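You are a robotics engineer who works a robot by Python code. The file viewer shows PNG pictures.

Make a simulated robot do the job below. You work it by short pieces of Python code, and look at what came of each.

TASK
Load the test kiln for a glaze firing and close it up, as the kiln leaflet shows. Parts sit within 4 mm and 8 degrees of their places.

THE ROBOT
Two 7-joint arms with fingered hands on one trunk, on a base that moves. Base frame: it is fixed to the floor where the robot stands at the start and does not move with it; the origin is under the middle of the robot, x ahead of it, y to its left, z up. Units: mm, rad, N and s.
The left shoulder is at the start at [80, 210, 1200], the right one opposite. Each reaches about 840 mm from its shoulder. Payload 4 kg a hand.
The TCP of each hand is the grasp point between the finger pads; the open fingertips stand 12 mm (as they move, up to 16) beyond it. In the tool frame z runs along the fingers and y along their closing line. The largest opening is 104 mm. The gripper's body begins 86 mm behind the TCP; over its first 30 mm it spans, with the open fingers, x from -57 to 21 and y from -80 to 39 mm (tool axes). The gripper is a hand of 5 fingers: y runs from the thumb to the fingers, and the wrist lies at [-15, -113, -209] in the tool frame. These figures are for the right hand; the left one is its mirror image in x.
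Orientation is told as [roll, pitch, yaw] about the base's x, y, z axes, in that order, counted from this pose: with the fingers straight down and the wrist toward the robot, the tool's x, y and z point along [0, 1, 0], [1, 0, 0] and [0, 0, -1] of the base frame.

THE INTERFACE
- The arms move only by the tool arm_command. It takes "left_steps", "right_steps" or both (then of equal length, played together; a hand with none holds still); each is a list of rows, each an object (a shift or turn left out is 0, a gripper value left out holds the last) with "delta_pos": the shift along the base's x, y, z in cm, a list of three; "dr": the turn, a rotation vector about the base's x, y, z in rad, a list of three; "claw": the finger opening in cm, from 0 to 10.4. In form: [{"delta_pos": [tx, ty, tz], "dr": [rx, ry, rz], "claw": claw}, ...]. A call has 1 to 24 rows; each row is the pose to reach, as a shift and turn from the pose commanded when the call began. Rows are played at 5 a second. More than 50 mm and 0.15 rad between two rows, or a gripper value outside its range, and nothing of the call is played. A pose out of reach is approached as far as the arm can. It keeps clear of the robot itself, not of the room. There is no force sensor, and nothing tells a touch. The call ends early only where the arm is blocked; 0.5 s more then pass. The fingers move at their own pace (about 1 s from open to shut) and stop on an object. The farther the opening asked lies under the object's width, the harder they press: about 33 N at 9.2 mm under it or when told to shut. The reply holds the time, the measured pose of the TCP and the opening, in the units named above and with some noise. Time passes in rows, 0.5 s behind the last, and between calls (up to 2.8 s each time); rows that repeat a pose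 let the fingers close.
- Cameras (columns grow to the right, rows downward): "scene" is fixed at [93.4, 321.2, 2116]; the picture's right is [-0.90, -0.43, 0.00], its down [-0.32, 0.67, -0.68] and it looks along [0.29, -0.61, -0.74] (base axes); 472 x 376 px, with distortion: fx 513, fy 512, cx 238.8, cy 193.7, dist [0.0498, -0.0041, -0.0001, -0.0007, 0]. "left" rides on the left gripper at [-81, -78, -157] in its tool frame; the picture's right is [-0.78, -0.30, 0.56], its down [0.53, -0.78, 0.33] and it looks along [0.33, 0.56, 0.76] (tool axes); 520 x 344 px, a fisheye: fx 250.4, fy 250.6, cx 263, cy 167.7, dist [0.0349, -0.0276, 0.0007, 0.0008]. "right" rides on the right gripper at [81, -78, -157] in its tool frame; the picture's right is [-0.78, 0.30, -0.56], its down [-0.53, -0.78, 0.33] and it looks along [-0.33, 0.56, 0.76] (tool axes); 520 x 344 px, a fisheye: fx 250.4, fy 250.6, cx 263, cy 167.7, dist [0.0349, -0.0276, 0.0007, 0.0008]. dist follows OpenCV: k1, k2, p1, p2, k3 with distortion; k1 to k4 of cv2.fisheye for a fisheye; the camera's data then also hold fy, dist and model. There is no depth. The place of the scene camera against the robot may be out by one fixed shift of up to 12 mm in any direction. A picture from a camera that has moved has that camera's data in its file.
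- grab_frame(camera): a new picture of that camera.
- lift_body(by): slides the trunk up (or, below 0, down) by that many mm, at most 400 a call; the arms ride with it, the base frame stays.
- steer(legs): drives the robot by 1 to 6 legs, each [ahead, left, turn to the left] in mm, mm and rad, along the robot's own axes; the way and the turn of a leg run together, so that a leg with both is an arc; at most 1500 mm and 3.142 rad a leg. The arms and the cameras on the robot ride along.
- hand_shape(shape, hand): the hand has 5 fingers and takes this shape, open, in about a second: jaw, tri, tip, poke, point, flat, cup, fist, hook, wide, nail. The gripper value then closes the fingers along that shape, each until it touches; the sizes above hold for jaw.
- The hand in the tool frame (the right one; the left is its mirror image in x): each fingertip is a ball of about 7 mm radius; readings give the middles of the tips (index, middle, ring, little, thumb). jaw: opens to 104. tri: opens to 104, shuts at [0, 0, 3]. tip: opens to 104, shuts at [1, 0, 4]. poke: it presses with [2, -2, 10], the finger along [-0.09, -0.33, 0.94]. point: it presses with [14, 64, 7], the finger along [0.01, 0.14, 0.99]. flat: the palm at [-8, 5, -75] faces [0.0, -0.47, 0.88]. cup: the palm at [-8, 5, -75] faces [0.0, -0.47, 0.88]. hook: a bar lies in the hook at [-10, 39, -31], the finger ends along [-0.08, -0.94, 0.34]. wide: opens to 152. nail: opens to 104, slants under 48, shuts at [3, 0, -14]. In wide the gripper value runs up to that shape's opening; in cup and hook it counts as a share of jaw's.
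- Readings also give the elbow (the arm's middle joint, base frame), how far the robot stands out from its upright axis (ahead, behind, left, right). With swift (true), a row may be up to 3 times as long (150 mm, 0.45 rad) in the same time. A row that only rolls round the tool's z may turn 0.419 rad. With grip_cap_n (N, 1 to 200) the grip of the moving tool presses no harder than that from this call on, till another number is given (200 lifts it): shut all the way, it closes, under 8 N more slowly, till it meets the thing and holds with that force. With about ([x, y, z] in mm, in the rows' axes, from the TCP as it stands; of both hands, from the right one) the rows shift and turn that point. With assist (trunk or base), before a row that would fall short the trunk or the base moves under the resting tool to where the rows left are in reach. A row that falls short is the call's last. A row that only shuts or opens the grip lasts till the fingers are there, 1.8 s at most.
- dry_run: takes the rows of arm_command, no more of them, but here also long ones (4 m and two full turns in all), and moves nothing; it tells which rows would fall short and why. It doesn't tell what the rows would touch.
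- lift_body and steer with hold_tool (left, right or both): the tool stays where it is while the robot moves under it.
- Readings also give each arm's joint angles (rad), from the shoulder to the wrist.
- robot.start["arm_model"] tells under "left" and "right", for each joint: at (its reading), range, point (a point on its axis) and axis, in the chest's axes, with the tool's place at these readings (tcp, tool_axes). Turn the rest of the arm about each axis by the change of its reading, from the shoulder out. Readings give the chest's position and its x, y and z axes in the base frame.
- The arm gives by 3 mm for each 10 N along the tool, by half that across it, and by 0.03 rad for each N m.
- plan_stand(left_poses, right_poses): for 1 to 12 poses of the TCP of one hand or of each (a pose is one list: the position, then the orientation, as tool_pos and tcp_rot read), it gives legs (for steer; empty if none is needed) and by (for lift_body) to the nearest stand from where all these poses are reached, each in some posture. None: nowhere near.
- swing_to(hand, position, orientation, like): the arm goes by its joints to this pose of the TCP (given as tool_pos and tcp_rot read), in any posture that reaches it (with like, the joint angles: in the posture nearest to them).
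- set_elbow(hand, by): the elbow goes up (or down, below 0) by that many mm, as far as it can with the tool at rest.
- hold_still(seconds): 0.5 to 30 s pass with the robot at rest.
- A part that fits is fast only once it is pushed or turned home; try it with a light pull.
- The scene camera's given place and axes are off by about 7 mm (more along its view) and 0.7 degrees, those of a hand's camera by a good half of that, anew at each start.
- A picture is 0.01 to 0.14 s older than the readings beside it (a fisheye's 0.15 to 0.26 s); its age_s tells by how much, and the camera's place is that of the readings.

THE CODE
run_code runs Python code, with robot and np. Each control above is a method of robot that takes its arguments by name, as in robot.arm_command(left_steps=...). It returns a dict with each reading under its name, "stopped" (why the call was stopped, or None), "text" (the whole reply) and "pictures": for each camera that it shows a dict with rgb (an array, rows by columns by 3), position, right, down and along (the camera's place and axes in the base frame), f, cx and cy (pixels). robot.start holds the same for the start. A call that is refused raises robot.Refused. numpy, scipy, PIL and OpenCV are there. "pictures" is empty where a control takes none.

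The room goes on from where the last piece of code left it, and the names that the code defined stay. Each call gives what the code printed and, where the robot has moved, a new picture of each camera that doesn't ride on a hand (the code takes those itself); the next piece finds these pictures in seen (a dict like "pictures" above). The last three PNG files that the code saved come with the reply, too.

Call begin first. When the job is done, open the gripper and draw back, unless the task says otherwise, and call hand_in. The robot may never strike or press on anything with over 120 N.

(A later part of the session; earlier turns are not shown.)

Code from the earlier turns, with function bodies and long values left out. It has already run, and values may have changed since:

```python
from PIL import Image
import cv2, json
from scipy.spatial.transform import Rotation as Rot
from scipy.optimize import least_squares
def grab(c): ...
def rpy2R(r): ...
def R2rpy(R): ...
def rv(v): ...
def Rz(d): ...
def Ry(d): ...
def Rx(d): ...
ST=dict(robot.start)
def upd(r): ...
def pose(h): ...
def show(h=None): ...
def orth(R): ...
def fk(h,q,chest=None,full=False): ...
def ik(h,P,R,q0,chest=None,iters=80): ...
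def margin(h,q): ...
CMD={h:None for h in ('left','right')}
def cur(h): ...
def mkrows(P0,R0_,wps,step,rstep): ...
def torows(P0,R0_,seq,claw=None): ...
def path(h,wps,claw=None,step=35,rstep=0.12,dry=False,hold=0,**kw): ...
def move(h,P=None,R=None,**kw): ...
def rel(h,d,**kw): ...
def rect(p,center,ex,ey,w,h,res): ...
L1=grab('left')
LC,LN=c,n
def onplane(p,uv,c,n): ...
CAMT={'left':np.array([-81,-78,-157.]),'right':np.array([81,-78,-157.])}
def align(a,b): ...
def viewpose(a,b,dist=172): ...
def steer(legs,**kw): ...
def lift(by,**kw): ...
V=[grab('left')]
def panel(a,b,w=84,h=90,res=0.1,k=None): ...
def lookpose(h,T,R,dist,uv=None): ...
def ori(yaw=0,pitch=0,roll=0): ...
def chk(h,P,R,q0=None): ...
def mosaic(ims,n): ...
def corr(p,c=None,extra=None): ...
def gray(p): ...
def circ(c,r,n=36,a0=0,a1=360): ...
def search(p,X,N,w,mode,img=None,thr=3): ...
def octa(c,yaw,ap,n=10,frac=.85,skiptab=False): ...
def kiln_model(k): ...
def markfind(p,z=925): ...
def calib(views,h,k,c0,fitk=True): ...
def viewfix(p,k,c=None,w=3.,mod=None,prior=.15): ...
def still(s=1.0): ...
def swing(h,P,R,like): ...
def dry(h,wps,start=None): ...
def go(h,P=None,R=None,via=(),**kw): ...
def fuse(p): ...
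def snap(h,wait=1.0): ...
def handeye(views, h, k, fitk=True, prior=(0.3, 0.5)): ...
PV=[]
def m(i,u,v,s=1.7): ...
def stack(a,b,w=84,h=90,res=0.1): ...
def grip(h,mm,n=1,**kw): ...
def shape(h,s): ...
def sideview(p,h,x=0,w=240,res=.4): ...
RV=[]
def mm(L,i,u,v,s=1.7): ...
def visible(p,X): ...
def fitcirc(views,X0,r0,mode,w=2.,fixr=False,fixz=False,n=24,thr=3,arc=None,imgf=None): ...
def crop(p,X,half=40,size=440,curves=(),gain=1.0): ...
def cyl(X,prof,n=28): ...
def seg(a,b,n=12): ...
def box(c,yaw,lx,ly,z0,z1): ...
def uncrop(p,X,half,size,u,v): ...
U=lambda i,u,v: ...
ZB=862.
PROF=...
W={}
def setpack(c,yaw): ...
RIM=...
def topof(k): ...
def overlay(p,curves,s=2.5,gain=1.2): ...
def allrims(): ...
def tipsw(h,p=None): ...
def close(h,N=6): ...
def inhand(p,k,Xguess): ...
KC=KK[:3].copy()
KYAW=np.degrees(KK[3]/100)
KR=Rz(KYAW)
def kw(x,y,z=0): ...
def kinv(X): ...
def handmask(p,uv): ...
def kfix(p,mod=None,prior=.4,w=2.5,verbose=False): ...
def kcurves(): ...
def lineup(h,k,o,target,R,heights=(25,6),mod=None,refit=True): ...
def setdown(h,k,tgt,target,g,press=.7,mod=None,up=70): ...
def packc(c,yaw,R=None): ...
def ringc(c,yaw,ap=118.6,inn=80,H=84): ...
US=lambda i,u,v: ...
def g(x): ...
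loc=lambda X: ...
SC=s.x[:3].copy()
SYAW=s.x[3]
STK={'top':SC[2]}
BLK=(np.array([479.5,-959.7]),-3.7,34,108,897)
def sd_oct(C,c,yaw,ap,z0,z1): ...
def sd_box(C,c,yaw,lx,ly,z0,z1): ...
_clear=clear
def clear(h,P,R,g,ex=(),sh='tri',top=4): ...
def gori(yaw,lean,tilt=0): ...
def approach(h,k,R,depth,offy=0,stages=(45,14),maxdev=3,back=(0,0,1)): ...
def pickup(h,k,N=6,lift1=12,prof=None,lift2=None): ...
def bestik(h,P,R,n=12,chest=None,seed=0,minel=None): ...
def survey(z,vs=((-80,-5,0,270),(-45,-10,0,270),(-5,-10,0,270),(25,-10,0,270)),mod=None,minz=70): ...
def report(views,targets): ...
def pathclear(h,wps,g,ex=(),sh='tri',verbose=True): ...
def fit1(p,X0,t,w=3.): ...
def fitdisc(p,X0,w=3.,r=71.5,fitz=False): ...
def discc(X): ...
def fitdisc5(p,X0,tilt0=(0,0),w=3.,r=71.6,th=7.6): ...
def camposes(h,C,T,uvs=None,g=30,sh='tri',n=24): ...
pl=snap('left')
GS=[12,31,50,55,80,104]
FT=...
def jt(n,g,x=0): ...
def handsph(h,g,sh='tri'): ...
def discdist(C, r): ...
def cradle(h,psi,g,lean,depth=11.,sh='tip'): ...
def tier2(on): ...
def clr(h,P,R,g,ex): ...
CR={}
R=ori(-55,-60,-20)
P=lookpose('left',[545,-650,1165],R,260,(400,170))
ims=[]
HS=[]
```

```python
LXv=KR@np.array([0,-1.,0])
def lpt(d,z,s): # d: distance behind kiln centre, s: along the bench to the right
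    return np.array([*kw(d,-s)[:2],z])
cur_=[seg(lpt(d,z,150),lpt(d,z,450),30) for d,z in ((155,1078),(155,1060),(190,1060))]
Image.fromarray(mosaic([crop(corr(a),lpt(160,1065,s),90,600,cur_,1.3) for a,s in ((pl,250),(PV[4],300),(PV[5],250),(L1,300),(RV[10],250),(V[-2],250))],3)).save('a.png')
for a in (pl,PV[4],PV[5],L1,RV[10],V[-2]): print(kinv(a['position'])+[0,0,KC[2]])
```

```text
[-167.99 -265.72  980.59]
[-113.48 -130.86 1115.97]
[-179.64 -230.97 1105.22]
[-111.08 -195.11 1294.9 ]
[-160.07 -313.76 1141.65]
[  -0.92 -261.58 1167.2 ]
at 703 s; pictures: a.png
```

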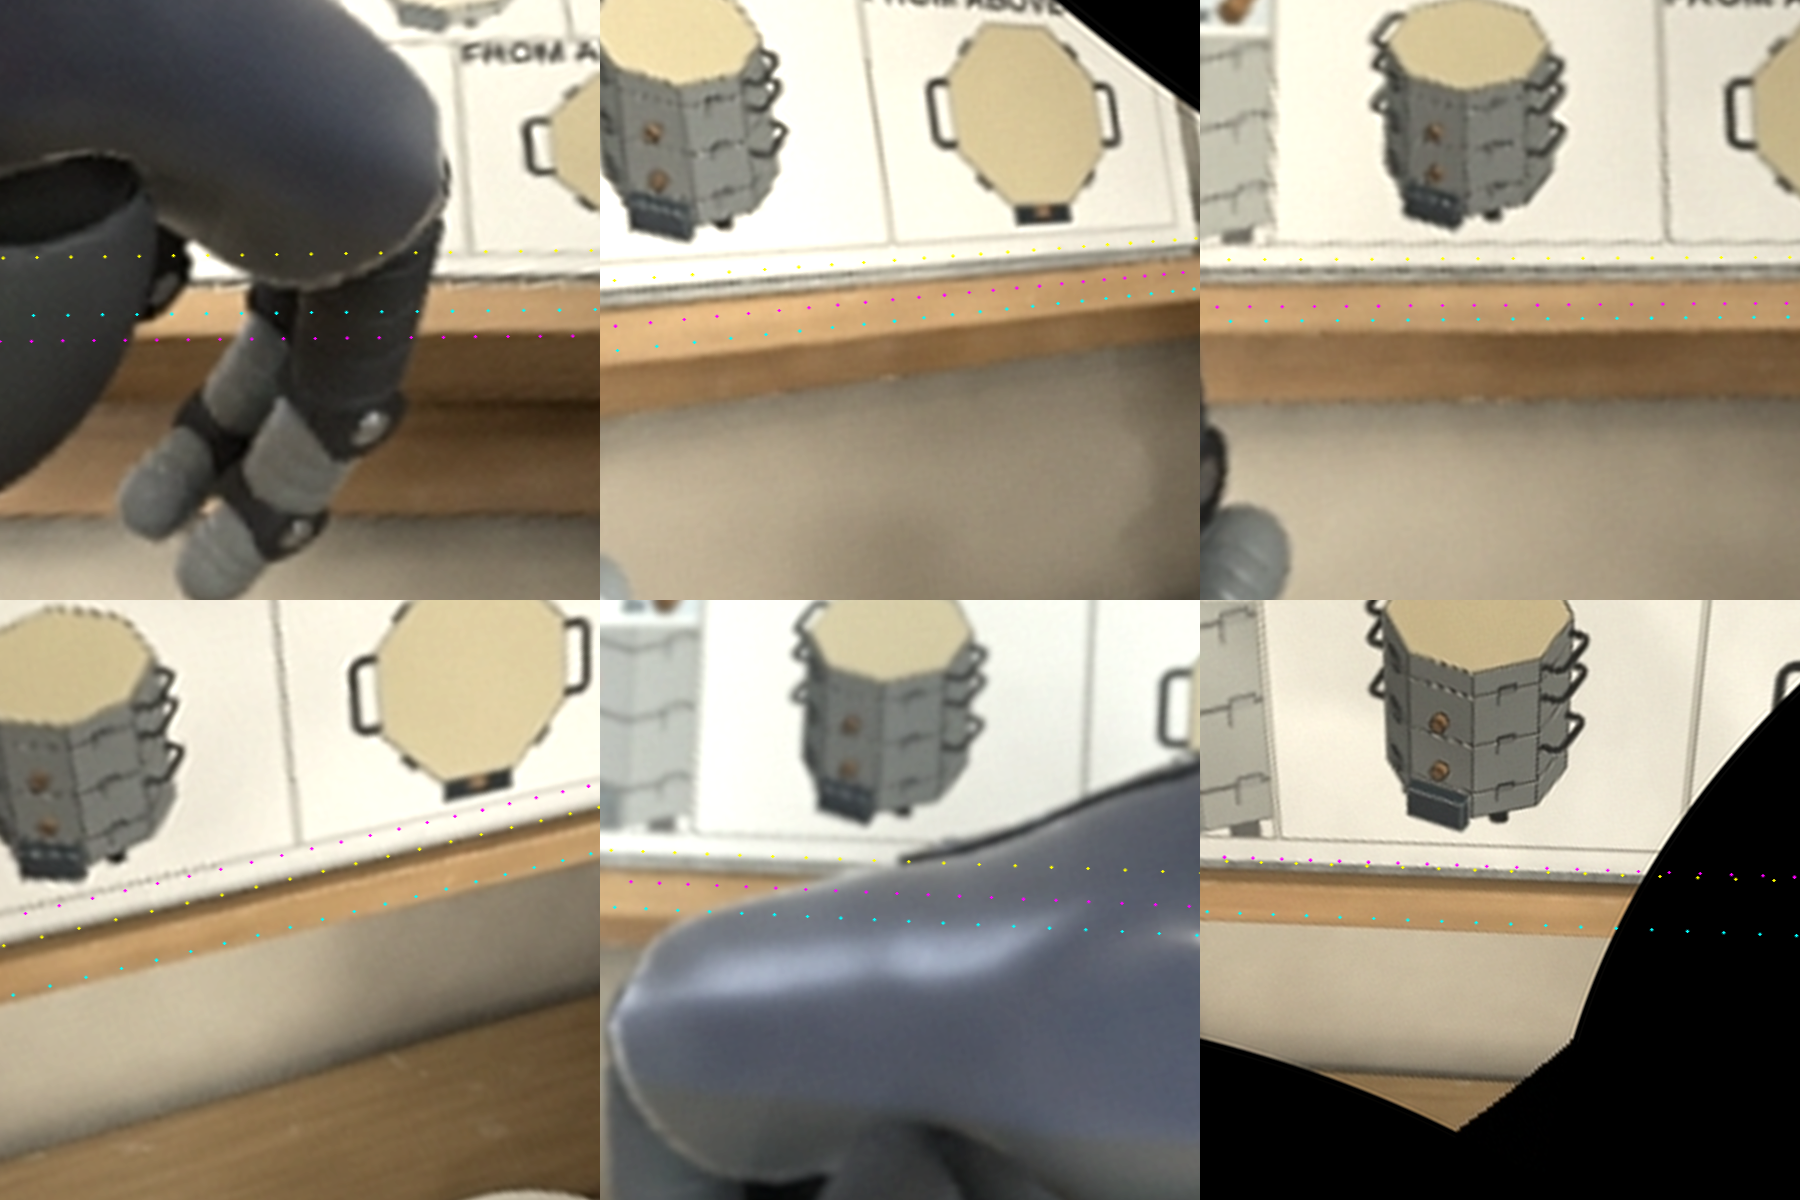

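```python
shape('right','poke')
go('left',[560,-330,1180],ori(-45,-40,-10))
_hs=handsph
def handsph(h,g,sh='tri'):
    if sh!='poke': return _hs(h,g,sh)
    S=[]
    def cap(a,ra,b,rb,n=5):
        for s in np.linspace(0,1,n): S.append(np.r_[np.array(a)*(1-s)+np.array(b)*s,ra*(1-s)+rb*s])
    cap((-.8,-.7,3.3),7,(-2.5,6,-12),7.8,10); cap((-2.5,6,-12),7.8,(-6,16,-35),9,12); cap((-6,16,-35),10,(-10,27,-80),11,7)   # 0..28 index
    cap((-6,-3,-41),7,(-5,-21,-25),8.5); cap((-5,-21,-25),8.5,(-5,-43,-52),11); cap((-5,-43,-52),12,(-6,-30,-82),18)
    cap((9,-3,-47),7,(9,8,-36),8); cap((9,8,-36),8,(9,31,-34),9); cap((9,31,-34),9.5,(9,28,-80),10)
    for x,dz in ((26,0),(41,-8)):
        cap((x,-12,-62+dz),7,(x,-5,-46+dz),8); cap((x,-5,-46+dz),8,(x,18,-45+dz),9); cap((x,18,-45+dz),9,(x,18,-80+dz),10)
    for x in (-8,15,42): cap((x,25,-85),13,(x*.8,-55,-125),18,8)
    cap((10,-60,-135),32,(15,-113,-209),48)
    S.append(np.r_[CAMT['left']+[0,0,-8],26]); S.append(np.r_[CAMT['left']*.6+np.array([12,-85,-170])*.4,12])
    S=np.array(S)
    if h=='right': S[:,0]*=-1
    return S
def clear(h,P,R,g,ex=(),sh='tri',top=4):
    out=_clear(h,P,R,g,ex,sh,99); S=handsph(h,g,sh); C=S[:,:3]@R.T+np.array(P)
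    def add(n,d):
        if n not in ex: out.append((round(float((d-S[:,3]).min()),1),n))
    if STK['top']>ZB+1: add('stack',sd_oct(C,SC,SYAW,120,ZB,STK['top'])); add('handles',sd_box(C,SC,SYAW,90,312,ZB,STK['top']-15))
    add('block',sd_box(C,BLK[0],BLK[1],BLK[2],BLK[3],ZB,BLK[4]))
    add('board',sd_box(C,np.array([660,-800.]),-3.7,440,1300,800,ZB))
    add('kiln',sd_oct(C,KC,KYAW,120,850,STK.get('kiln',KC[2])))
    for a in (45,135,225,315): add('tab',sd_box(C,kw(124*np.cos(np.radians(a)),124*np.sin(np.radians(a))),KYAW+a,10,26,STK.get('kiln',KC[2])-15,STK.get('kiln',KC[2])+15))
    add('ledge',sd_box(C,kw(157+105,-200),KYAW,210,1500,1053,1072))
    add('leaflet',(C-LC)@LN-2.5+np.maximum(1070-C[:,2],0)*3)
    return sorted(out)[:top]
def cradleT(psi,g,lean,depth):
    R=gori(psi-270,lean); S=handsph('left',g,'tip'); L=S[:,:3]@R.T
    u=np.array([np.cos(np.radians(psi)),np.sin(np.radians(psi)),0]); v=np.cross([0,0,1],u); z=-depth-(L[0,2]+L[23,2])/2
    f=lambda x:(lambda d:[d[:23].min(),d[23:46].min()])(discdist(L+u*x[0]+v*x[1]+[0,0,z],S[:,3])[0])
    s=least_squares(f,[np.sqrt(76**2-(g/2+6.5)**2),0]); P=u*s.x[0]+v*s.x[1]+[0,0,z]
    d,ph=discdist(L+P,S[:,3]); i=d[:23].argmin(); j=23+d[23:46].argmin(); C=L+P
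    return P,R,dict(phi=(round(ph[i]),round(ph[j])),ang=tuple(round(np.degrees(np.arctan2(C[k,1],C[k,0]))) for k in (i,j)),ballr=tuple(round(float(np.hypot(*C[k,:2])),1) for k in (0,23)),other=round(float(d[46:].min()),1))
def cradleP(psi,pitch,depth,yaw=None,lean=0):
    R=gori(psi if yaw is None else yaw,lean,pitch); S=handsph('right',0,'poke'); L=S[:,:3]@R.T
    u=np.array([np.cos(np.radians(psi)),np.sin(np.radians(psi)),0]); base=-L[0]+[0,0,-depth]
    s=least_squares(lambda x:[discdist(L+base+u*x[0],S[:,3])[0][:29].min()],[75.]); P=base+u*s.x[0]
    d,ph=discdist(L+P,S[:,3]); return P,R,dict(phi=round(ph[d[:29].argmin()]),ballr=round(float(s.x[0]),1),other=round(float(d[29:].min()),1))
def handhand(Pl,Rl,Pr,Rr,g=60,shl='tip',shr='poke',gr=0):
    A=handsph('left',g,shl); B=handsph('right',gr,shr); a=A[:,:3]@Rl.T+Pl; b=B[:,:3]@Rr.T+Pr
    return round(float((np.linalg.norm(a[:,None]-b[None],axis=2)-A[:,3:]-B[:,3]).min()),1)
for ln in (30,40,50): print('T',ln,cradleT(160,60,ln,10)[2])
for pt in (0,5,10,15): print('P',pt,cradleP(-20,pt,10)[2])
mv=['vase1','postA']
for ax in (150,160,170,180):
    Pl,Rl,_=cradleT(ax,60,40,10)
    print(ax,'L s1',clear('left',W['shelf1'][0]+Pl,Rl,60,['shelf1','board']+mv,'tip',2),'s2',clear('left',W['shelf2'][0]+Pl,Rl,60,['shelf1','shelf2','board','vase2','vase3']+mv,'tip',2),'place',clear('left',kw(0,0,48)+KR@Pl,KR@Rl,60,mv,'tip',2))
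    Pr,Rr,_=cradleP(ax-180,8,10)
    print(ax,'R s1',clear('right',W['shelf1'][0]+Pr,Rr,0,['shelf1','board']+mv,'poke',2),'s2',clear('right',W['shelf2'][0]+Pr,Rr,0,['shelf1','shelf2','board']+mv,'poke',2),'place',clear('right',kw(0,0,48)+KR@Pr,KR@Rr,0,mv,'poke',2),'hh',handhand(Pl,Rl,Pr,Rr))
    for nm,c in (('s1',W['shelf1'][0]),('s2',W['shelf2'][0]),('t1',kw(0,0,48)),('t2',kw(0,0,140))):
        print('    ',nm,bestik('left',c+Pl,Rl,4),bestik('right',c+Pr,Rr,4))
```

```text
T 30 {'phi': (40, 42), 'ang': (128, -169), 'ballr': (74.0, 71.4), 'other': 14.7}
T 40 {'phi': (47, 49), 'ang': (128, -169), 'ballr': (72.7, 69.9), 'other': 13.8}
T 50 {'phi': (57, 61), 'ang': (127, -168), 'ballr': (71.1, 68.0), 'other': 12.9}
P 0 {'phi': 26, 'ballr': 75.4, 'other': 1.8}
P 5 {'phi': 28, 'ballr': 74.7, 'other': 3.5}
P 10 {'phi': 31, 'ballr': 74.0, 'other': 4.9}
P 15 {'phi': 35, 'ballr': 73.2, 'other': 6.1}
150 L s1 [(-2.3, 'kiln'), (6.8, 'postC')] s2 [(29.6, 'bowl1'), (58.7, 'kiln')] place [(3.4, 'postB'), (7.1, 'cone1')]
150 R s1 [(11.8, 'ledge'), (29.8, 'shelf2')] s2 [(-12.2, 'ledge'), (27.4, 'handles')] place [(15.3, 'cup2'), (17.4, 'postE')] hh 82.0
     s1 (np.float64(1.11), array([ 0.34,  0.91, -1.25,  1.22,  1.48, -0.9 , -1.8 ]), array([ 405., -113., 1026.])) (np.float64(0.74), array([ 0.24,  1.42, -1.78,  0.85,  1.09, -1.15,  1.32]), array([ 476., -719., 1176.]))
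     s2 (np.float64(0.72), array([-0.18,  1.22, -1.54,  0.75,  1.97, -0.57, -1.8 ]), array([ 472., -238., 1112.])) (np.float64(0.76), array([-0.09,  1.01,  0.57,  0.79, -0.59, -1.21,  0.23]), array([ 435., -594., 1042.]))
     t1 (np.float64(0.79), array([ 1.07,  1.19, -1.5 ,  1.59,  1.95, -1.1 , -2.01]), array([ 306.,   46., 1101.])) (np.float64(0.62), array([-0.87,  1.32,  0.96,  0.65, -1.31, -1.38,  0.88]), array([ 366., -398., 1130.]))
     t2 (np.float64(0.79), array([ 1.05,  1.38, -1.36,  1.63,  2.08, -1.18, -1.86]), array([ 321.,   56., 1153.])) (np.float64(0.52), array([-0.87,  1.51,  1.02,  0.63, -1.45, -1.49,  0.81]), array([ 371., -388., 1188.]))
160 L s1 [(12.0, 'kiln'), (13.0, 'tab')] s2 [(25.9, 'bowl1'), (52.8, 'handles')] place [(5.0, 'postB'), (6.2, 'cone0')]
160 R s1 [(23.5, 'ledge'), (40.6, 'shelf2')] s2 [(-0.6, 'ledge'), (25.4, 'leaflet')] place [(13.3, 'postE'), (22.7, 'cup2')] hh 82.0
     s1 (np.float64(1.01), array([ 0.18,  0.66, -0.87,  1.33,  1.  , -0.99, -1.59]), array([ 359., -162.,  970.])) (np.float64(0.75), array([-0.39,  0.98,  0.52,  0.84, -0.61, -1.26,  0.37]), array([ 409., -528., 1033.]))
     s2 (np.float64(0.82), array([-0.3 ,  0.95, -0.89,  0.85,  1.04, -0.71, -1.4 ]), array([ 422., -262., 1031.])) (np.float64(0.74), array([ 0.52,  1.37, -1.64,  0.78,  1.13, -0.98,  0.76]), array([ 437., -792., 1157.]))
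     t1 (np.float64(0.75), array([ 1.12,  1.3 , -1.66,  1.74,  1.92, -0.81, -1.8 ]), array([ 299.,   61., 1136.])) (np.float64(0.62), array([-0.27,  1.55, -1.68,  0.65,  1.15, -1.35,  1.35]), array([ 486., -566., 1211.]))
     t2 (np.float64(0.67), array([ 1.11,  1.5 , -1.48,  1.78,  2.06, -0.91, -1.66]), array([ 307.,   68., 1191.])) (np.float64(0.55), array([-0.85,  1.49,  0.94,  0.63, -1.3 , -1.46,  0.65]), array([ 377., -393., 1180.]))
170 L s1 [(27.4, 'kiln'), (33.5, 'tab')] s2 [(26.5, 'bowl1'), (36.5, 'handles')] place [(6.3, 'cone0'), (10.7, 'postB')]
170 R s1 [(34.7, 'ledge'), (47.1, 'leaflet')] s2 [(11.2, 'ledge'), (22.9, 'leaflet')] place [(6.8, 'postE'), (30.5, 'cup2')] hh 82.0
     s1 (np.float64(1.1), array([ 0.16,  0.63, -0.93,  1.4 ,  0.76, -0.9 , -1.27]), array([ 354., -166.,  966.])) (np.float64(0.78), array([-0.39,  0.99,  0.55,  0.83, -0.54, -1.23,  0.18]), array([ 411., -527., 1036.]))
     s2 (np.float64(0.85), array([-0.35,  0.94, -0.93,  0.89,  0.73, -0.66, -0.98]), array([ 419., -273., 1030.])) (np.float64(0.72), array([ 0.52,  1.35, -1.6 ,  0.76,  1.19, -0.94,  0.54]), array([ 437., -790., 1152.]))
     t1 (np.float64(0.64), array([ 0.96,  0.6 , -1.04,  1.87,  1.15, -1.37, -1.55]), array([269., -66., 962.])) (np.float64(0.61), array([-0.27,  1.55, -1.7 ,  0.64,  1.2 , -1.26,  1.18]), array([ 486., -567., 1214.]))
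     t2 (np.float64(0.57), array([ 0.86,  0.89, -0.92,  1.91,  1.32, -1.44, -1.3 ]), array([ 325.,  -26., 1017.])) (np.float64(0.58), array([-0.83,  1.48,  0.87,  0.62, -1.17, -1.43,  0.5 ]), array([ 382., -398., 1175.]))
180 L s1 [(26.5, 'vase2'), (44.6, 'kiln')] s2 [(21.0, 'handles'), (31.4, 'bowl1')] place [(12.4, 'cone0'), (16.6, 'cone2')]
180 R s1 [(32.5, 'ledge'), (44.6, 'leaflet')] s2 [(9.1, 'ledge'), (20.4, 'leaflet')] place [(3.7, 'postE'), (31.0, 'kiln')] hh 82.0
     s1 (np.float64(1.13), array([ 0.09,  0.63, -0.97,  1.43,  0.48, -0.87, -0.91]), array([ 355., -176.,  966.])) (np.float64(0.78), array([-0.36,  0.98,  0.48,  0.81, -0.4 , -1.22,  0.01]), array([ 413., -535., 1035.]))
     s2 (np.float64(0.82), array([-0.44,  0.95, -0.92,  0.86,  0.43, -0.69, -0.6 ]), array([ 413., -295., 1032.])) (np.float64(0.7), array([ 0.51,  1.33, -1.54,  0.74,  1.25, -0.92,  0.3 ]), array([ 437., -787., 1145.]))
     t1 (np.float64(0.6), array([ 1.07,  0.72, -1.33,  1.96,  1.02, -1.14, -1.21]), array([268., -29., 986.])) (np.float64(0.6), array([-0.27,  1.56, -1.72,  0.63,  1.26, -1.17,  1.01]), array([ 486., -566., 1216.]))
     t2 (np.float64(0.55), array([ 0.93,  1.01, -1.13,  2.01,  1.2 , -1.25, -0.98]), array([ 325.,    3., 1049.])) (np.float64(0.58), array([-0.81,  1.47,  0.83,  0.61, -1.05, -1.4 ,  0.34]), array([ 386., -403., 1172.]))
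at 706 s; pictures: scene
```

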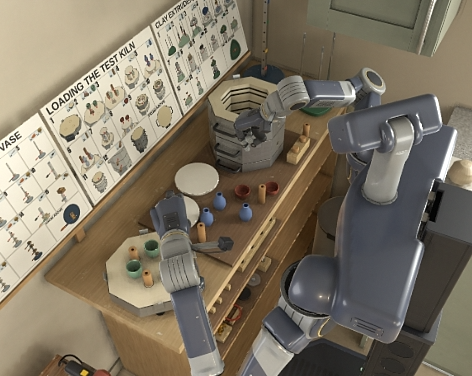

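```python
Pl,Rl,_=cradleT(170,60,40,10); c=W['shelf1'][0]
def spot(k):
    out=[]; old=W[k][0].copy()
    for x in range(490,640,10):
        for y in range(-740,-460,10):
            W[k][0]=np.array([x,y,ZB],float)
            dm=min(np.hypot(*(b[:2]-[x,y]))-PROF[t][-1][1]*(2 if t=='vase' else 1) for n,(b,t) in W.items() if n!=k and n not in mv2)
            if dm<45: continue
            cl=min(dict((n,v) for v,n in _clear('left',c+Pl+d,Rl,60,[n for n in W if n!=k],'tip',1))[k] for d in (np.zeros(3),np.array([-15,3,0])))
            out.append((round(min(cl,dm-25)),x,y,cl,round(dm)))
    W[k][0]=old; return sorted(out,reverse=True)[:8]
mv2=['postA','vase1']
print(spot('vase1')); print(spot('postA'))
for yw in range(-90,31,15): print(yw,clear('left',topof('vase1')+[0,0,-4],gori(yw,0),32,['vase1'],top=2),clear('left',topof('postA')+[0,0,-5],gori(yw,0),32,['postA'],top=2))
```

```text
[(61, 490, -510, 60.7, 91), (60, 490, -500, 59.9, 101), (57, 490, -520, 61.4, 82), (55, 490, -490, 54.9, 110), (52, 500, -520, 51.8, 79), (51, 500, -510, 51.1, 89), (50, 500, -490, 50.1, 108), (50, 500, -500, 50.4, 99)]
[(57, 490, -510, 57.4, 91), (57, 490, -520, 58.7, 82), (56, 490, -500, 56.5, 101), (51, 490, -490, 51.1, 110), (49, 500, -520, 48.9, 79), (48, 500, -510, 47.7, 89), (47, 500, -500, 46.8, 99), (47, 490, -530, 60.4, 72)]
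-90 [(17.9, 'postA'), (22.5, 'vase2')] [(17.9, 'vase1'), (31.2, 'kiln')]
-75 [(16.2, 'postA'), (21.8, 'vase2')] [(19.7, 'vase1'), (32.6, 'kiln')]
-60 [(18.5, 'postA'), (19.7, 'shelf1')] [(17.9, 'vase1'), (34.1, 'shelf1')]
-45 [(17.7, 'shelf1'), (24.0, 'postA')] [(19.5, 'vase1'), (33.2, 'shelf1')]
-30 [(16.9, 'shelf1'), (31.2, 'postA')] [(24.8, 'vase1'), (33.5, 'shelf1')]
-15 [(16.7, 'shelf1'), (37.8, 'postA')] [(32.1, 'vase1'), (34.0, 'shelf1')]
0 [(16.7, 'shelf1'), (35.3, 'postA')] [(33.2, 'shelf1'), (38.9, 'vase1')]
15 [(16.9, 'shelf1'), (34.4, 'postA')] [(33.6, 'shelf1'), (38.4, 'kiln')]
30 [(16.7, 'shelf1'), (32.4, 'postA')] [(32.1, 'kiln'), (35.2, 'shelf1')]
at 706 s; pictures: none, as the robot has not moved
```

```python
go('right',[440,-820,1150],gori(20,0))
def relocate(h,k,xy,Rg,Rp=None,depth=8.5,g=33,up=95,N=5):
    if Rp is None: Rp=Rg
    grip(h,g)
    go(h,topof(k)+[0,0,75],Rg)
    approach(h,k,Rg,depth,-1.3)
    o=pickup(h,k,N,lift2=[0,0,up-12])
    H=RIM[W[k][1]][0]; top=np.array([xy[0],xy[1],ZB+H]); Pp=top-Rp@o
    go(h,Pp+[0,0,up],Rp,step=25); move(h,Pp+[0,0,12],step=15)
    p=snap(h,.7); err=Pp+[0,0,12]-p['T'][0]
    move(h,Pp+err+[0,0,-1.2],step=3); still(.5); grip(h,g); still(.5)
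    rel(h,[0,0,20],step=6); rel(h,[0,0,45],step=15)
    p=snap(h,.7); X,e,n=fit1(p,top,W[k][1]); print(k,'now at',X,e,n); W[k][0]=X-[0,0,H]
    return p
p=relocate('left','postA',(497,-483),gori(-15,0),up=25)
Image.open('a.png').save('b.png')
p=relocate('left','vase1',(497,-545),gori(-15,0),depth=7,g=31,up=25)
Image.fromarray(overlay(p,[allrims()])).save('c.png')
```

```text
stage 45 part [2.05 0.17 0.  ] 0.17 24 err [0.89 0.09 1.61]
 stage 14 part [ 0.3  -0.51  0.  ] 0.2 24 err [ 0.33  0.41 -0.59]
 stage 0 part [2.14 0.12 0.  ] 0.08 24 err [ 0.73  0.24 -1.07]
gap 14.8 [[-9.4, 12.5, 5.5], [8.1, 12.4, 4.8], [25.4, -5.5, -61.7], [36.5, -7.7, -67.6], [0.3, -18.0, 2.3]]
[ 0.24 -2.43 -5.91] [0.43 0.38 0.  ] 0.17 24
[-0.2  -2.25 -5.91] 0.08 24 gap 14.8
postA now at [ 497.67 -482.47  934.  ] 0.06 24
 stage 45 part [-0.44  0.05  0.  ] 0.18 24 err [ 0.31 -0.22 -0.8 ]
 stage 14 part [-0.68  0.76  0.  ] 0.31 24 err [-0.01  0.64  1.18]
 stage 0 part [-1.22 -0.31  0.  ] 0.43 23 err [-1.1  -0.02  1.33]
gap 12.0 [[-9.6, 11.0, 4.1], [8.7, 12.9, 3.6], [24.6, -5.9, -62.0], [37.1, -7.3, -66.8], [0.4, -16.1, 2.8]]
[ 1.66 -0.8  -2.44] [-0.48  1.36  0.  ] 0.41 21
[ 1.45 -0.81 -2.44] 0.28 19 gap 12.3
vase1 now at [ 495.55 -546.61  924.  ] 0.18 24
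at 754 s; pictures: scene, b.png, a.png, c.png
```

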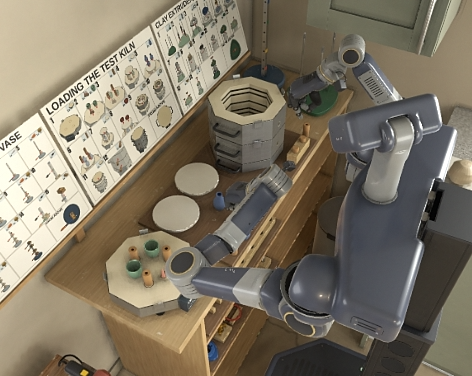

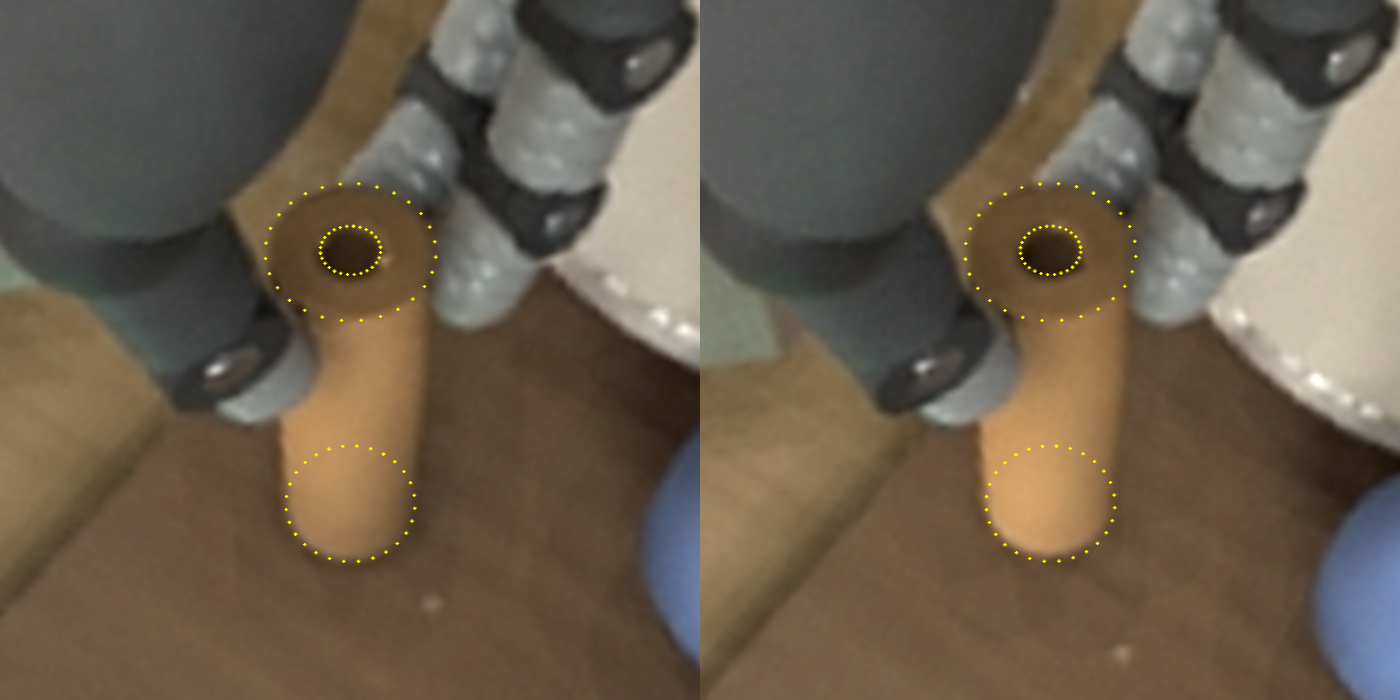

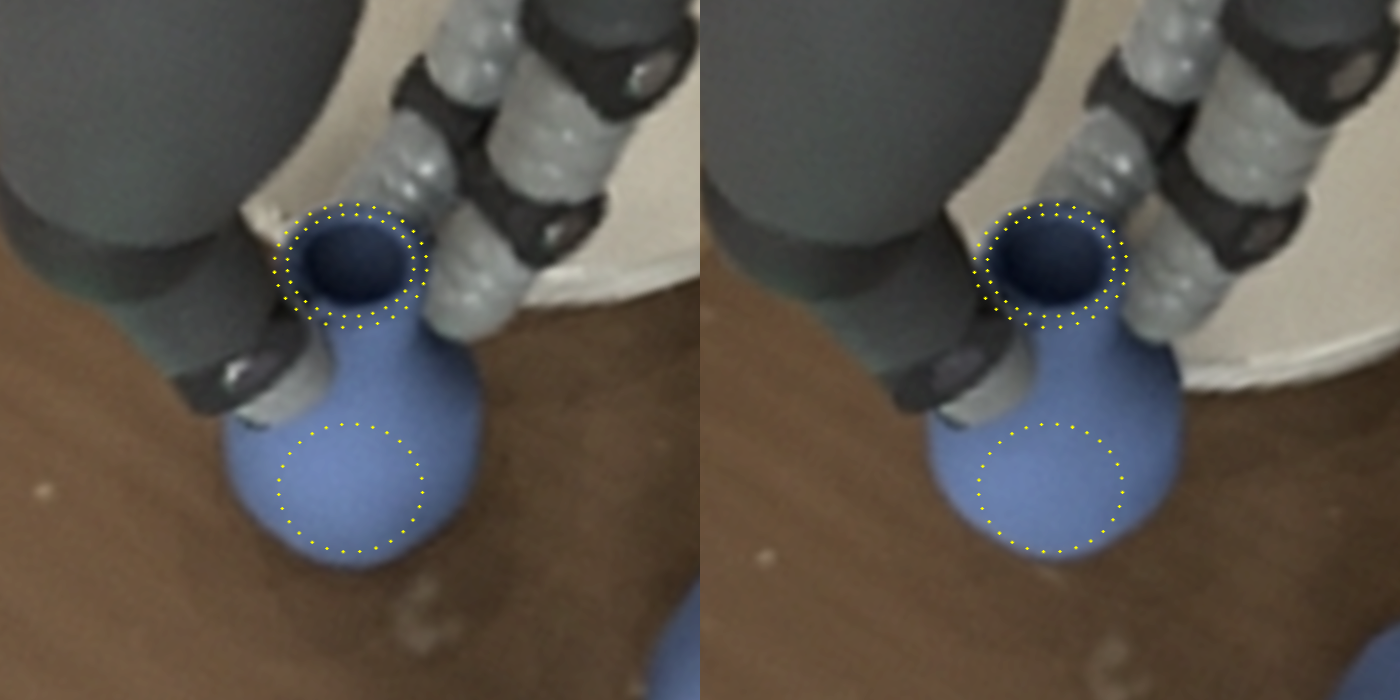

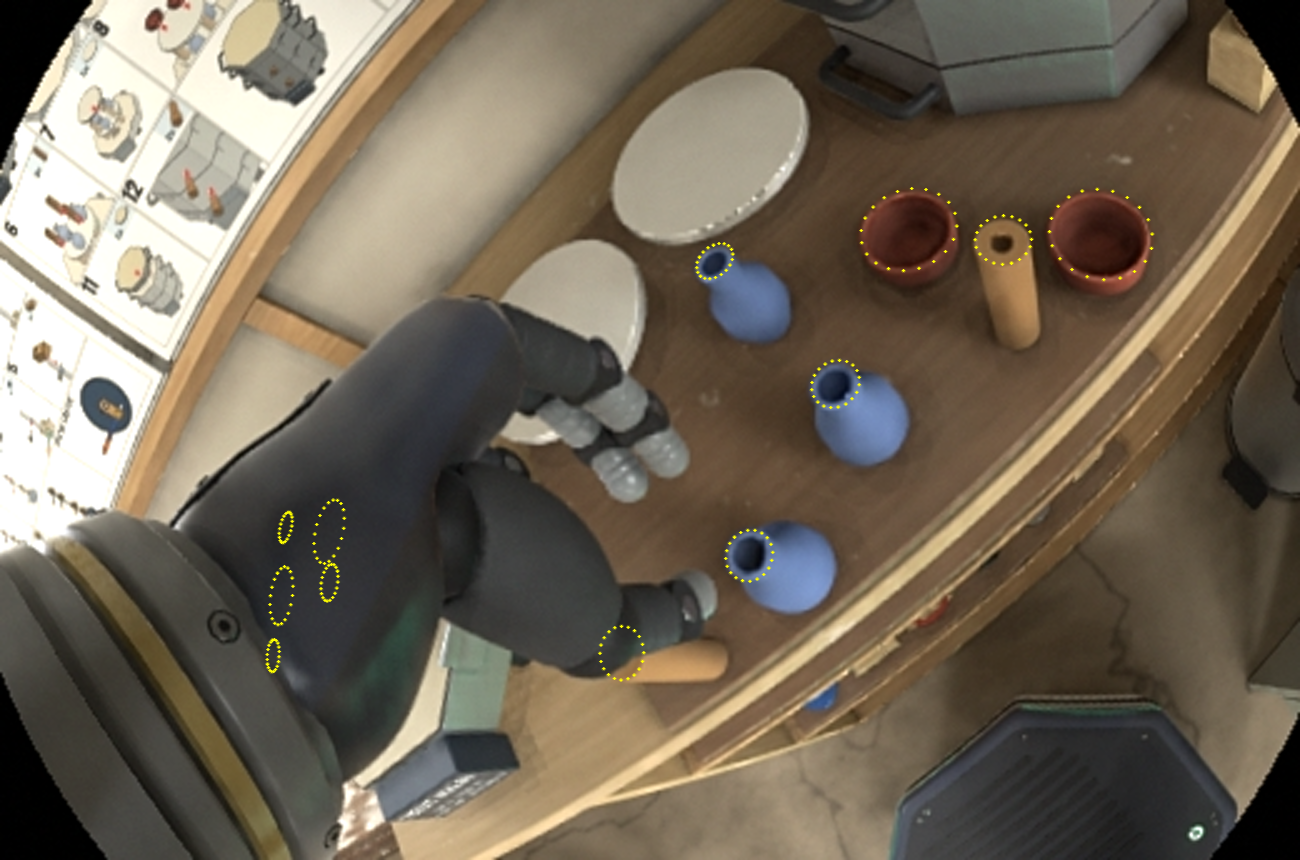

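```python
rel('left',[0,0,70]); shape('left','tip'); still(1); grip('left',60); print(ST['left_fingertips'])
AX=170; uL=np.array([np.cos(np.radians(AX)),np.sin(np.radians(AX)),0])
Pl,Rl,inf=cradleT(AX,60,40,10); Pr,Rr,infr=cradleP(AX-180,8,10,yaw=-4); print(inf,infr)
c=W['shelf1'][0].copy()
A=c+Pl+uL*16
wps=[(np.array([580,-480,1080.]),gori(-60,20)),(A+[0,0,130],Rl),(A+[0,0,40],Rl)]
pathclear('left',wps+[(A+[0,0,-2],Rl)],60,['board'],'tip')
go('left',wps[-1][0],wps[-1][1],via=wps[:-1],step=25,rstep=.1); show('left')
p=snap('left'); print(fitdisc5(p,c+[0,0,8],w=4),p['T'][0]-CMD['left'][0])
Image.fromarray(overlay(p,[discc(c+[0,0,8]),allrims(),tipsw('left',p)])).save('a.png')
```

```text
[[-0.7, 37.9, 4.2], [9.5, -4.4, -47.0], [25.2, -6.5, -54.8], [35.4, -8.1, -63.0], [0.2, -38.2, 3.1]]
{'phi': (47, 49), 'ang': (138, -159), 'ballr': (72.7, 69.9), 'other': 13.8} {'phi': 30, 'ballr': 74.4, 'other': 4.3}
hand (5.1, 'shelf1', array([ 637., -508.,  889.])) arm (12, 'parts', array([ 637., -508.,  875.])) jmargin 0.22 q [ 0.37  1.07 -1.65  1.46  0.92 -0.54 -0.75]
left [ 636.8 -508.1  917.3] [  39.9   -0.1 -100. ] gap 60.4 q [ 0.38  1.15 -1.61  1.55  0.96 -0.62 -0.7 ] elb [ 437.9  -90.5 1092.6]
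base [110.5, -420.8, -0.0] chest [112.5, -421.6, 1215.2] t 763.3
(array([ 706.36, -521.37,  897.41,   -1.22,    0.44]), array([42.06,  0.67, 60.31]), 0.1, 47) [-0.72 -0.56 -0.23]
at 764 s; pictures: scene, a.png
```

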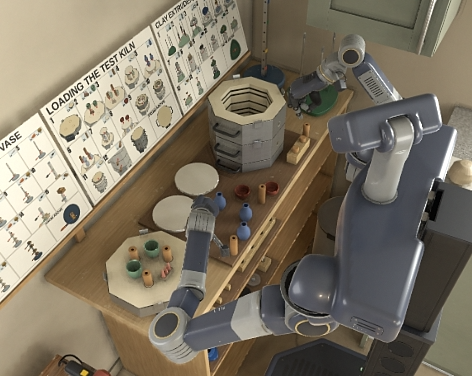

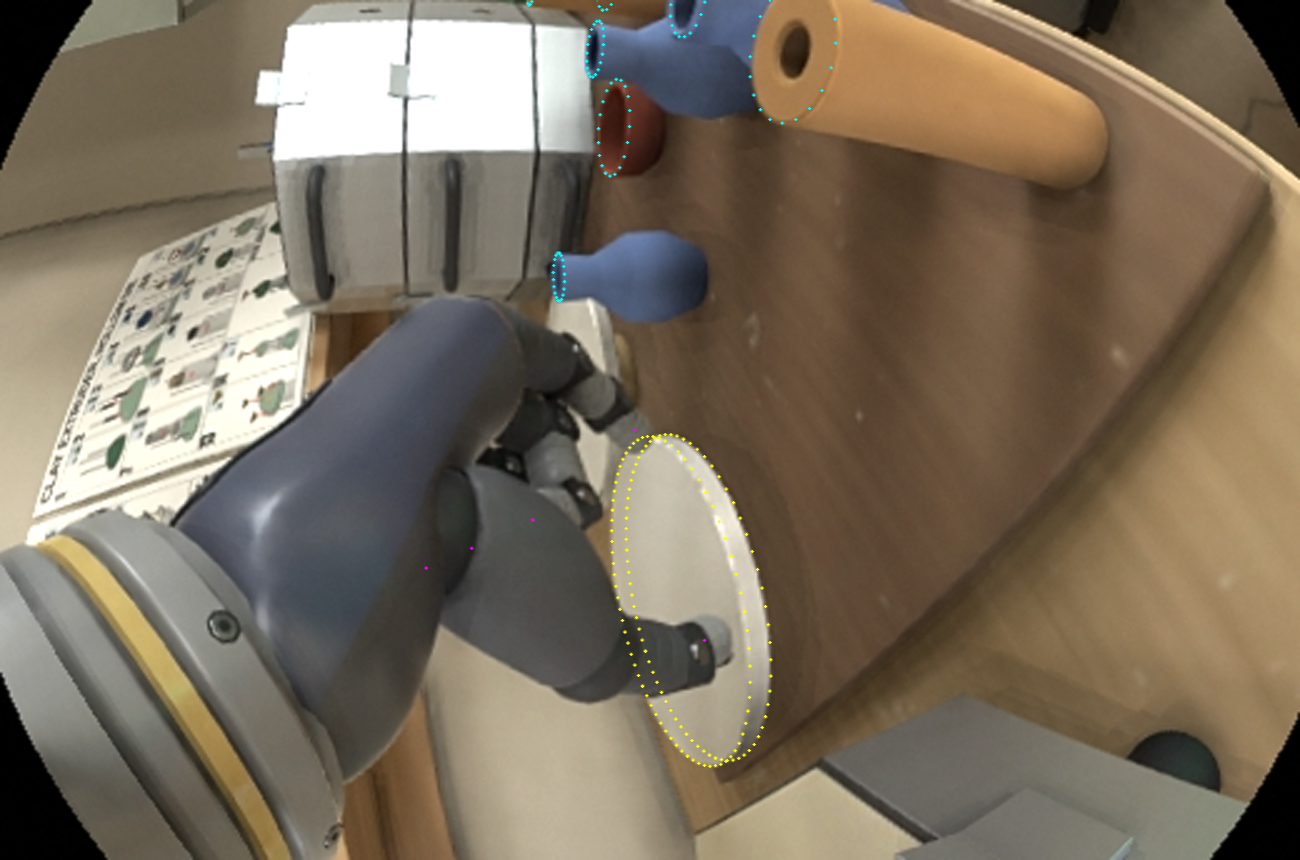

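```python
uR=-uL; B=c+Pr+uR*11
wps=[(np.array([560,-680,1120.]),gori(5,0,3)),(B+[-70,0,90],Rr),(B+[-5,0,45],Rr)]
pathclear('right',wps+[(B+[0,0,25],Rr),(B+[0,0,-2],Rr)],0,['board'],'poke')
print([handhand(*cur('left'),P,R) for P,R in mkrows(*cur('right'),wps,40,.2)])
go('right',wps[-1][0],wps[-1][1],via=wps[:-1],step=25,rstep=.1); show('right')
p=snap('right'); print(fitdisc5(p,c+[0,0,8],w=4),fitdisc(p,c+[0,0,8]),p['T'][0]-CMD['right'][0])
Image.fromarray(overlay(p,[discc(c+[0,0,8]),allrims(),np.vstack([tipsw('right',p),tipsw('left')])])).save('a.png')
```

```text
hand (2.3, 'shelf1', array([ 800., -539.,  876.])) arm (-6, 'leaflet', array([ 800., -539.,  876.])) jmargin 0.2 q [ 0.23  1.3  -1.47  0.74  0.99 -1.03  0.7 ]
[309.1, 273.8, 239.1, 205.1, 172.5, 138.8, 107.9, 82.0, 66.0, 53.4, 48.9, 55.0, 77.0, 103.1]
right [ 795.8 -537.2  923.3] [-0.2  8.1 -3.8] gap 0.1 q [ 0.28  1.38 -1.45  0.87  1.02 -1.14  0.73] elb [ 467.5 -730.3 1154.6]
base [110.5, -420.8, -0.0] chest [114.8, -419.8, 1213.9] t 769.5
(array([ 714.57, -523.32,  893.45,    0.31,    0.96]), array([  9.66, -76.37,  40.89]), 0.1, 61) (array([ 714.56, -523.22,  892.5 ]), 0.23, 37) [0.13 0.77 0.64]
at 771 s; pictures: scene, a.png
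```

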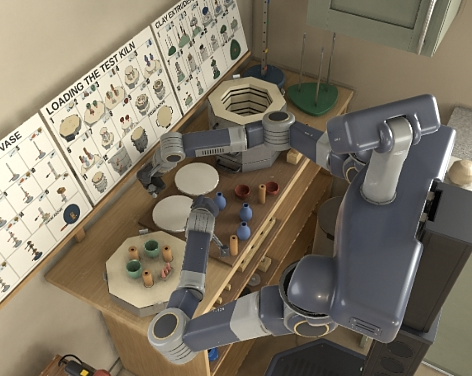

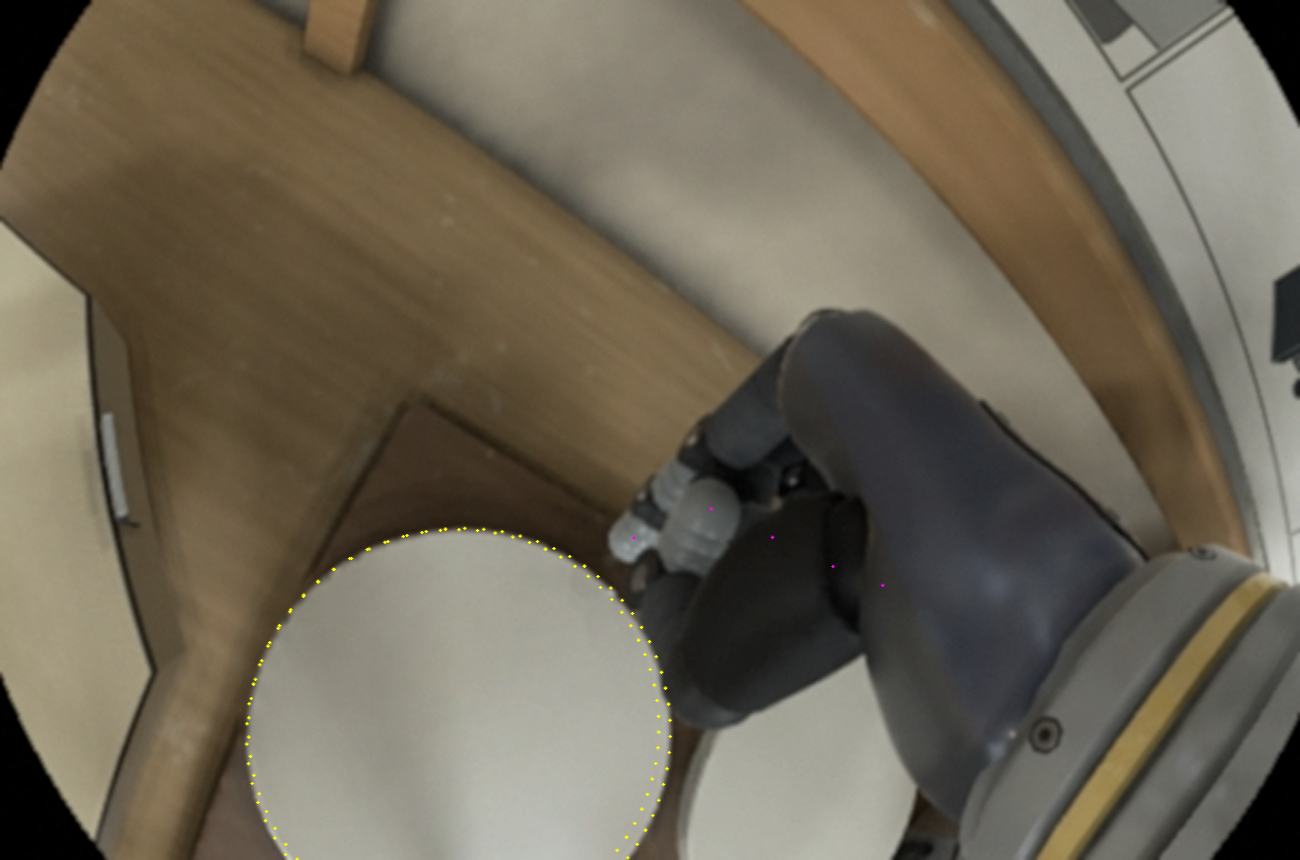

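```python
t0=np.array([530,-650,1130.]); R0t=ori(0,0,0)
S=handsph('right',0,'poke')
def sv(p,x):
    w=300;res=.4
    im=rect(corr(p),t0+R0t@np.array([x,-70,-150.]),R0t[:,1],R0t[:,2],w,w,res).copy()
    for s in S[-12:]: cv2.circle(im,(int((s[1]+70+w/2)/res),int((s[2]+150+w/2)/res)),int(s[3]/res),(255,255,0),1)
    return im
Image.fromarray(np.hstack([sv(HS[2],-15),sv(HS[2],20)])).save('a.png')
pts=fk('right',ST['right_joint angles'],full=True)[2]; print((pts-LC)@LN-2.5, pts[5:])
```

```text
[639.84 623.13 535.08 333.22 270.99 112.25  64.57] [[ 709.58 -544.29 1146.92]
 [ 743.55 -546.82 1085.75]]
at 771 s; pictures: a.png
```

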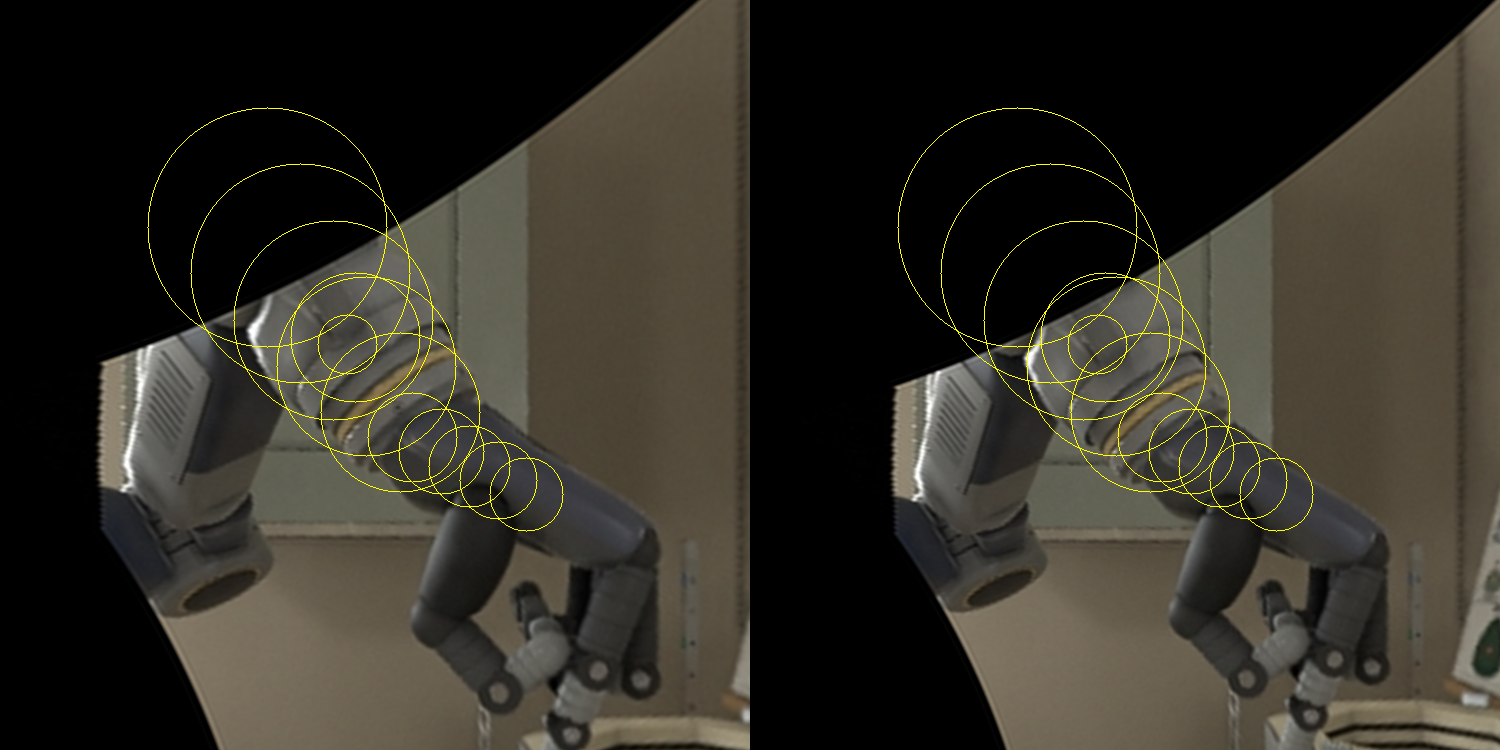

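```python
def path2(wl,wr,step=10,rstep=.05,claw=(None,None),hold=0,**kw):
    """both hands through paired waypoints"""
    (Pl0,Rl0),(Pr0,Rr0)=cur('left'),cur('right'); sl=[];sr=[]; a,b=(Pl0,Rl0),(Pr0,Rr0)
    for l,r in zip(wl,wr):
        n=max(len(mkrows(*a,[l],step,rstep)),len(mkrows(*b,[r],step,rstep)))
        for s_,x,y in ((sl,a,l),(sr,b,r)):
            w=Rot.from_matrix(y[1]@x[1].T).as_rotvec()
            s_+=[(x[0]+(np.array(y[0])-x[0])*i/n,rv(w*i/n)@x[1]) for i in range(1,n+1)]
        a,b=(np.array(l[0],float),l[1]),(np.array(r[0],float),r[1])
    sl+=[sl[-1]]*hold; sr+=[sr[-1]]*hold
    return play2(sl,sr,claw,**kw)
def play2(sl,sr,claw=(None,None),**kw):
    while sl:
        cl,sl=sl[:24],sl[24:]; cr,sr=sr[:24],sr[24:]
        a=torows(*cur('left'),cl,claw[0]); b=torows(*cur('right'),cr,claw[1])
        d=robot.dry_run(left_steps=a,right_steps=b)['text']
        if not d.startswith('every row is in reach'): raise RuntimeError('dry: '+d[:400])
        r=upd(robot.arm_command(left_steps=a,right_steps=b,**kw)); CMD['left']=cl[-1]; CMD['right']=cr[-1]
        e=[pose(h)[0]-CMD[h][0] for h in ('left','right')]
        if r.get('stopped') or max(map(np.linalg.norm,e))>TOL2: print(r['text'][:900],e); raise RuntimeError('two-hand move short')
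    return r
TOL2=12
def rel2(d,dl=(0,0,0),dr=(0,0,0),**kw):
    d=np.array(d,float); return path2([(cur('left')[0]+d+dl,cur('left')[1])],[(cur('right')[0]+d+dr,cur('right')[1])],**kw)
def snap2(wait=.8):
    a=snap('left',wait); b=snap('right',0); return a,b
path2([(A+[0,0,18],Rl)],[(B+[0,0,25],Rr)],step=8)
a,b=snap2(); el=A+[0,0,18]-a['T'][0]; er=B+[0,0,25]-b['T'][0]; print(el,er)
path2([(A+el*.7+[0,0,-1.5],Rl)],[(B+er*.7+[0,0,-1],Rr)],step=4)
a,b=snap2(); el=A+[0,0,-1.5]-a['T'][0]; er=B+[0,0,-1]-b['T'][0]; print(el,er,fitdisc(b,c+[0,0,8]))
rel2([0,0,0],dl=-uL*15.5+el*.5,dr=-uR*10.5+er*.5,step=3)
a,b=snap2(); print(a['T'][0]-(c+Pl),b['T'][0]-(c+Pr),fitdisc5(b,c+[0,0,8]))
Image.fromarray(np.hstack([crop(corr(a),c+uL*60,70,800,[discc(c+[0,0,8])],1.3),crop(corr(b),c+uR*45,70,800,[discc(c+[0,0,8])],1.3)])).save('a.png')
```

```text
[-0.06  0.13 -0.04] [-1.41 -1.25 -0.07]
[ 0.64  0.39 -0.09] [-1.71  0.22 -0.69] (array([ 715.99, -523.11,  892.5 ]), 0.19, 30)
[-1.23  0.35 -1.21] [-0.13  0.48 -1.77] (array([ 715.45, -522.73,  892.13,   -0.18,    0.61]), array([  8.97, -75.85,  -5.71]), 0.17, 51)
at 778 s; pictures: scene, a.png
```

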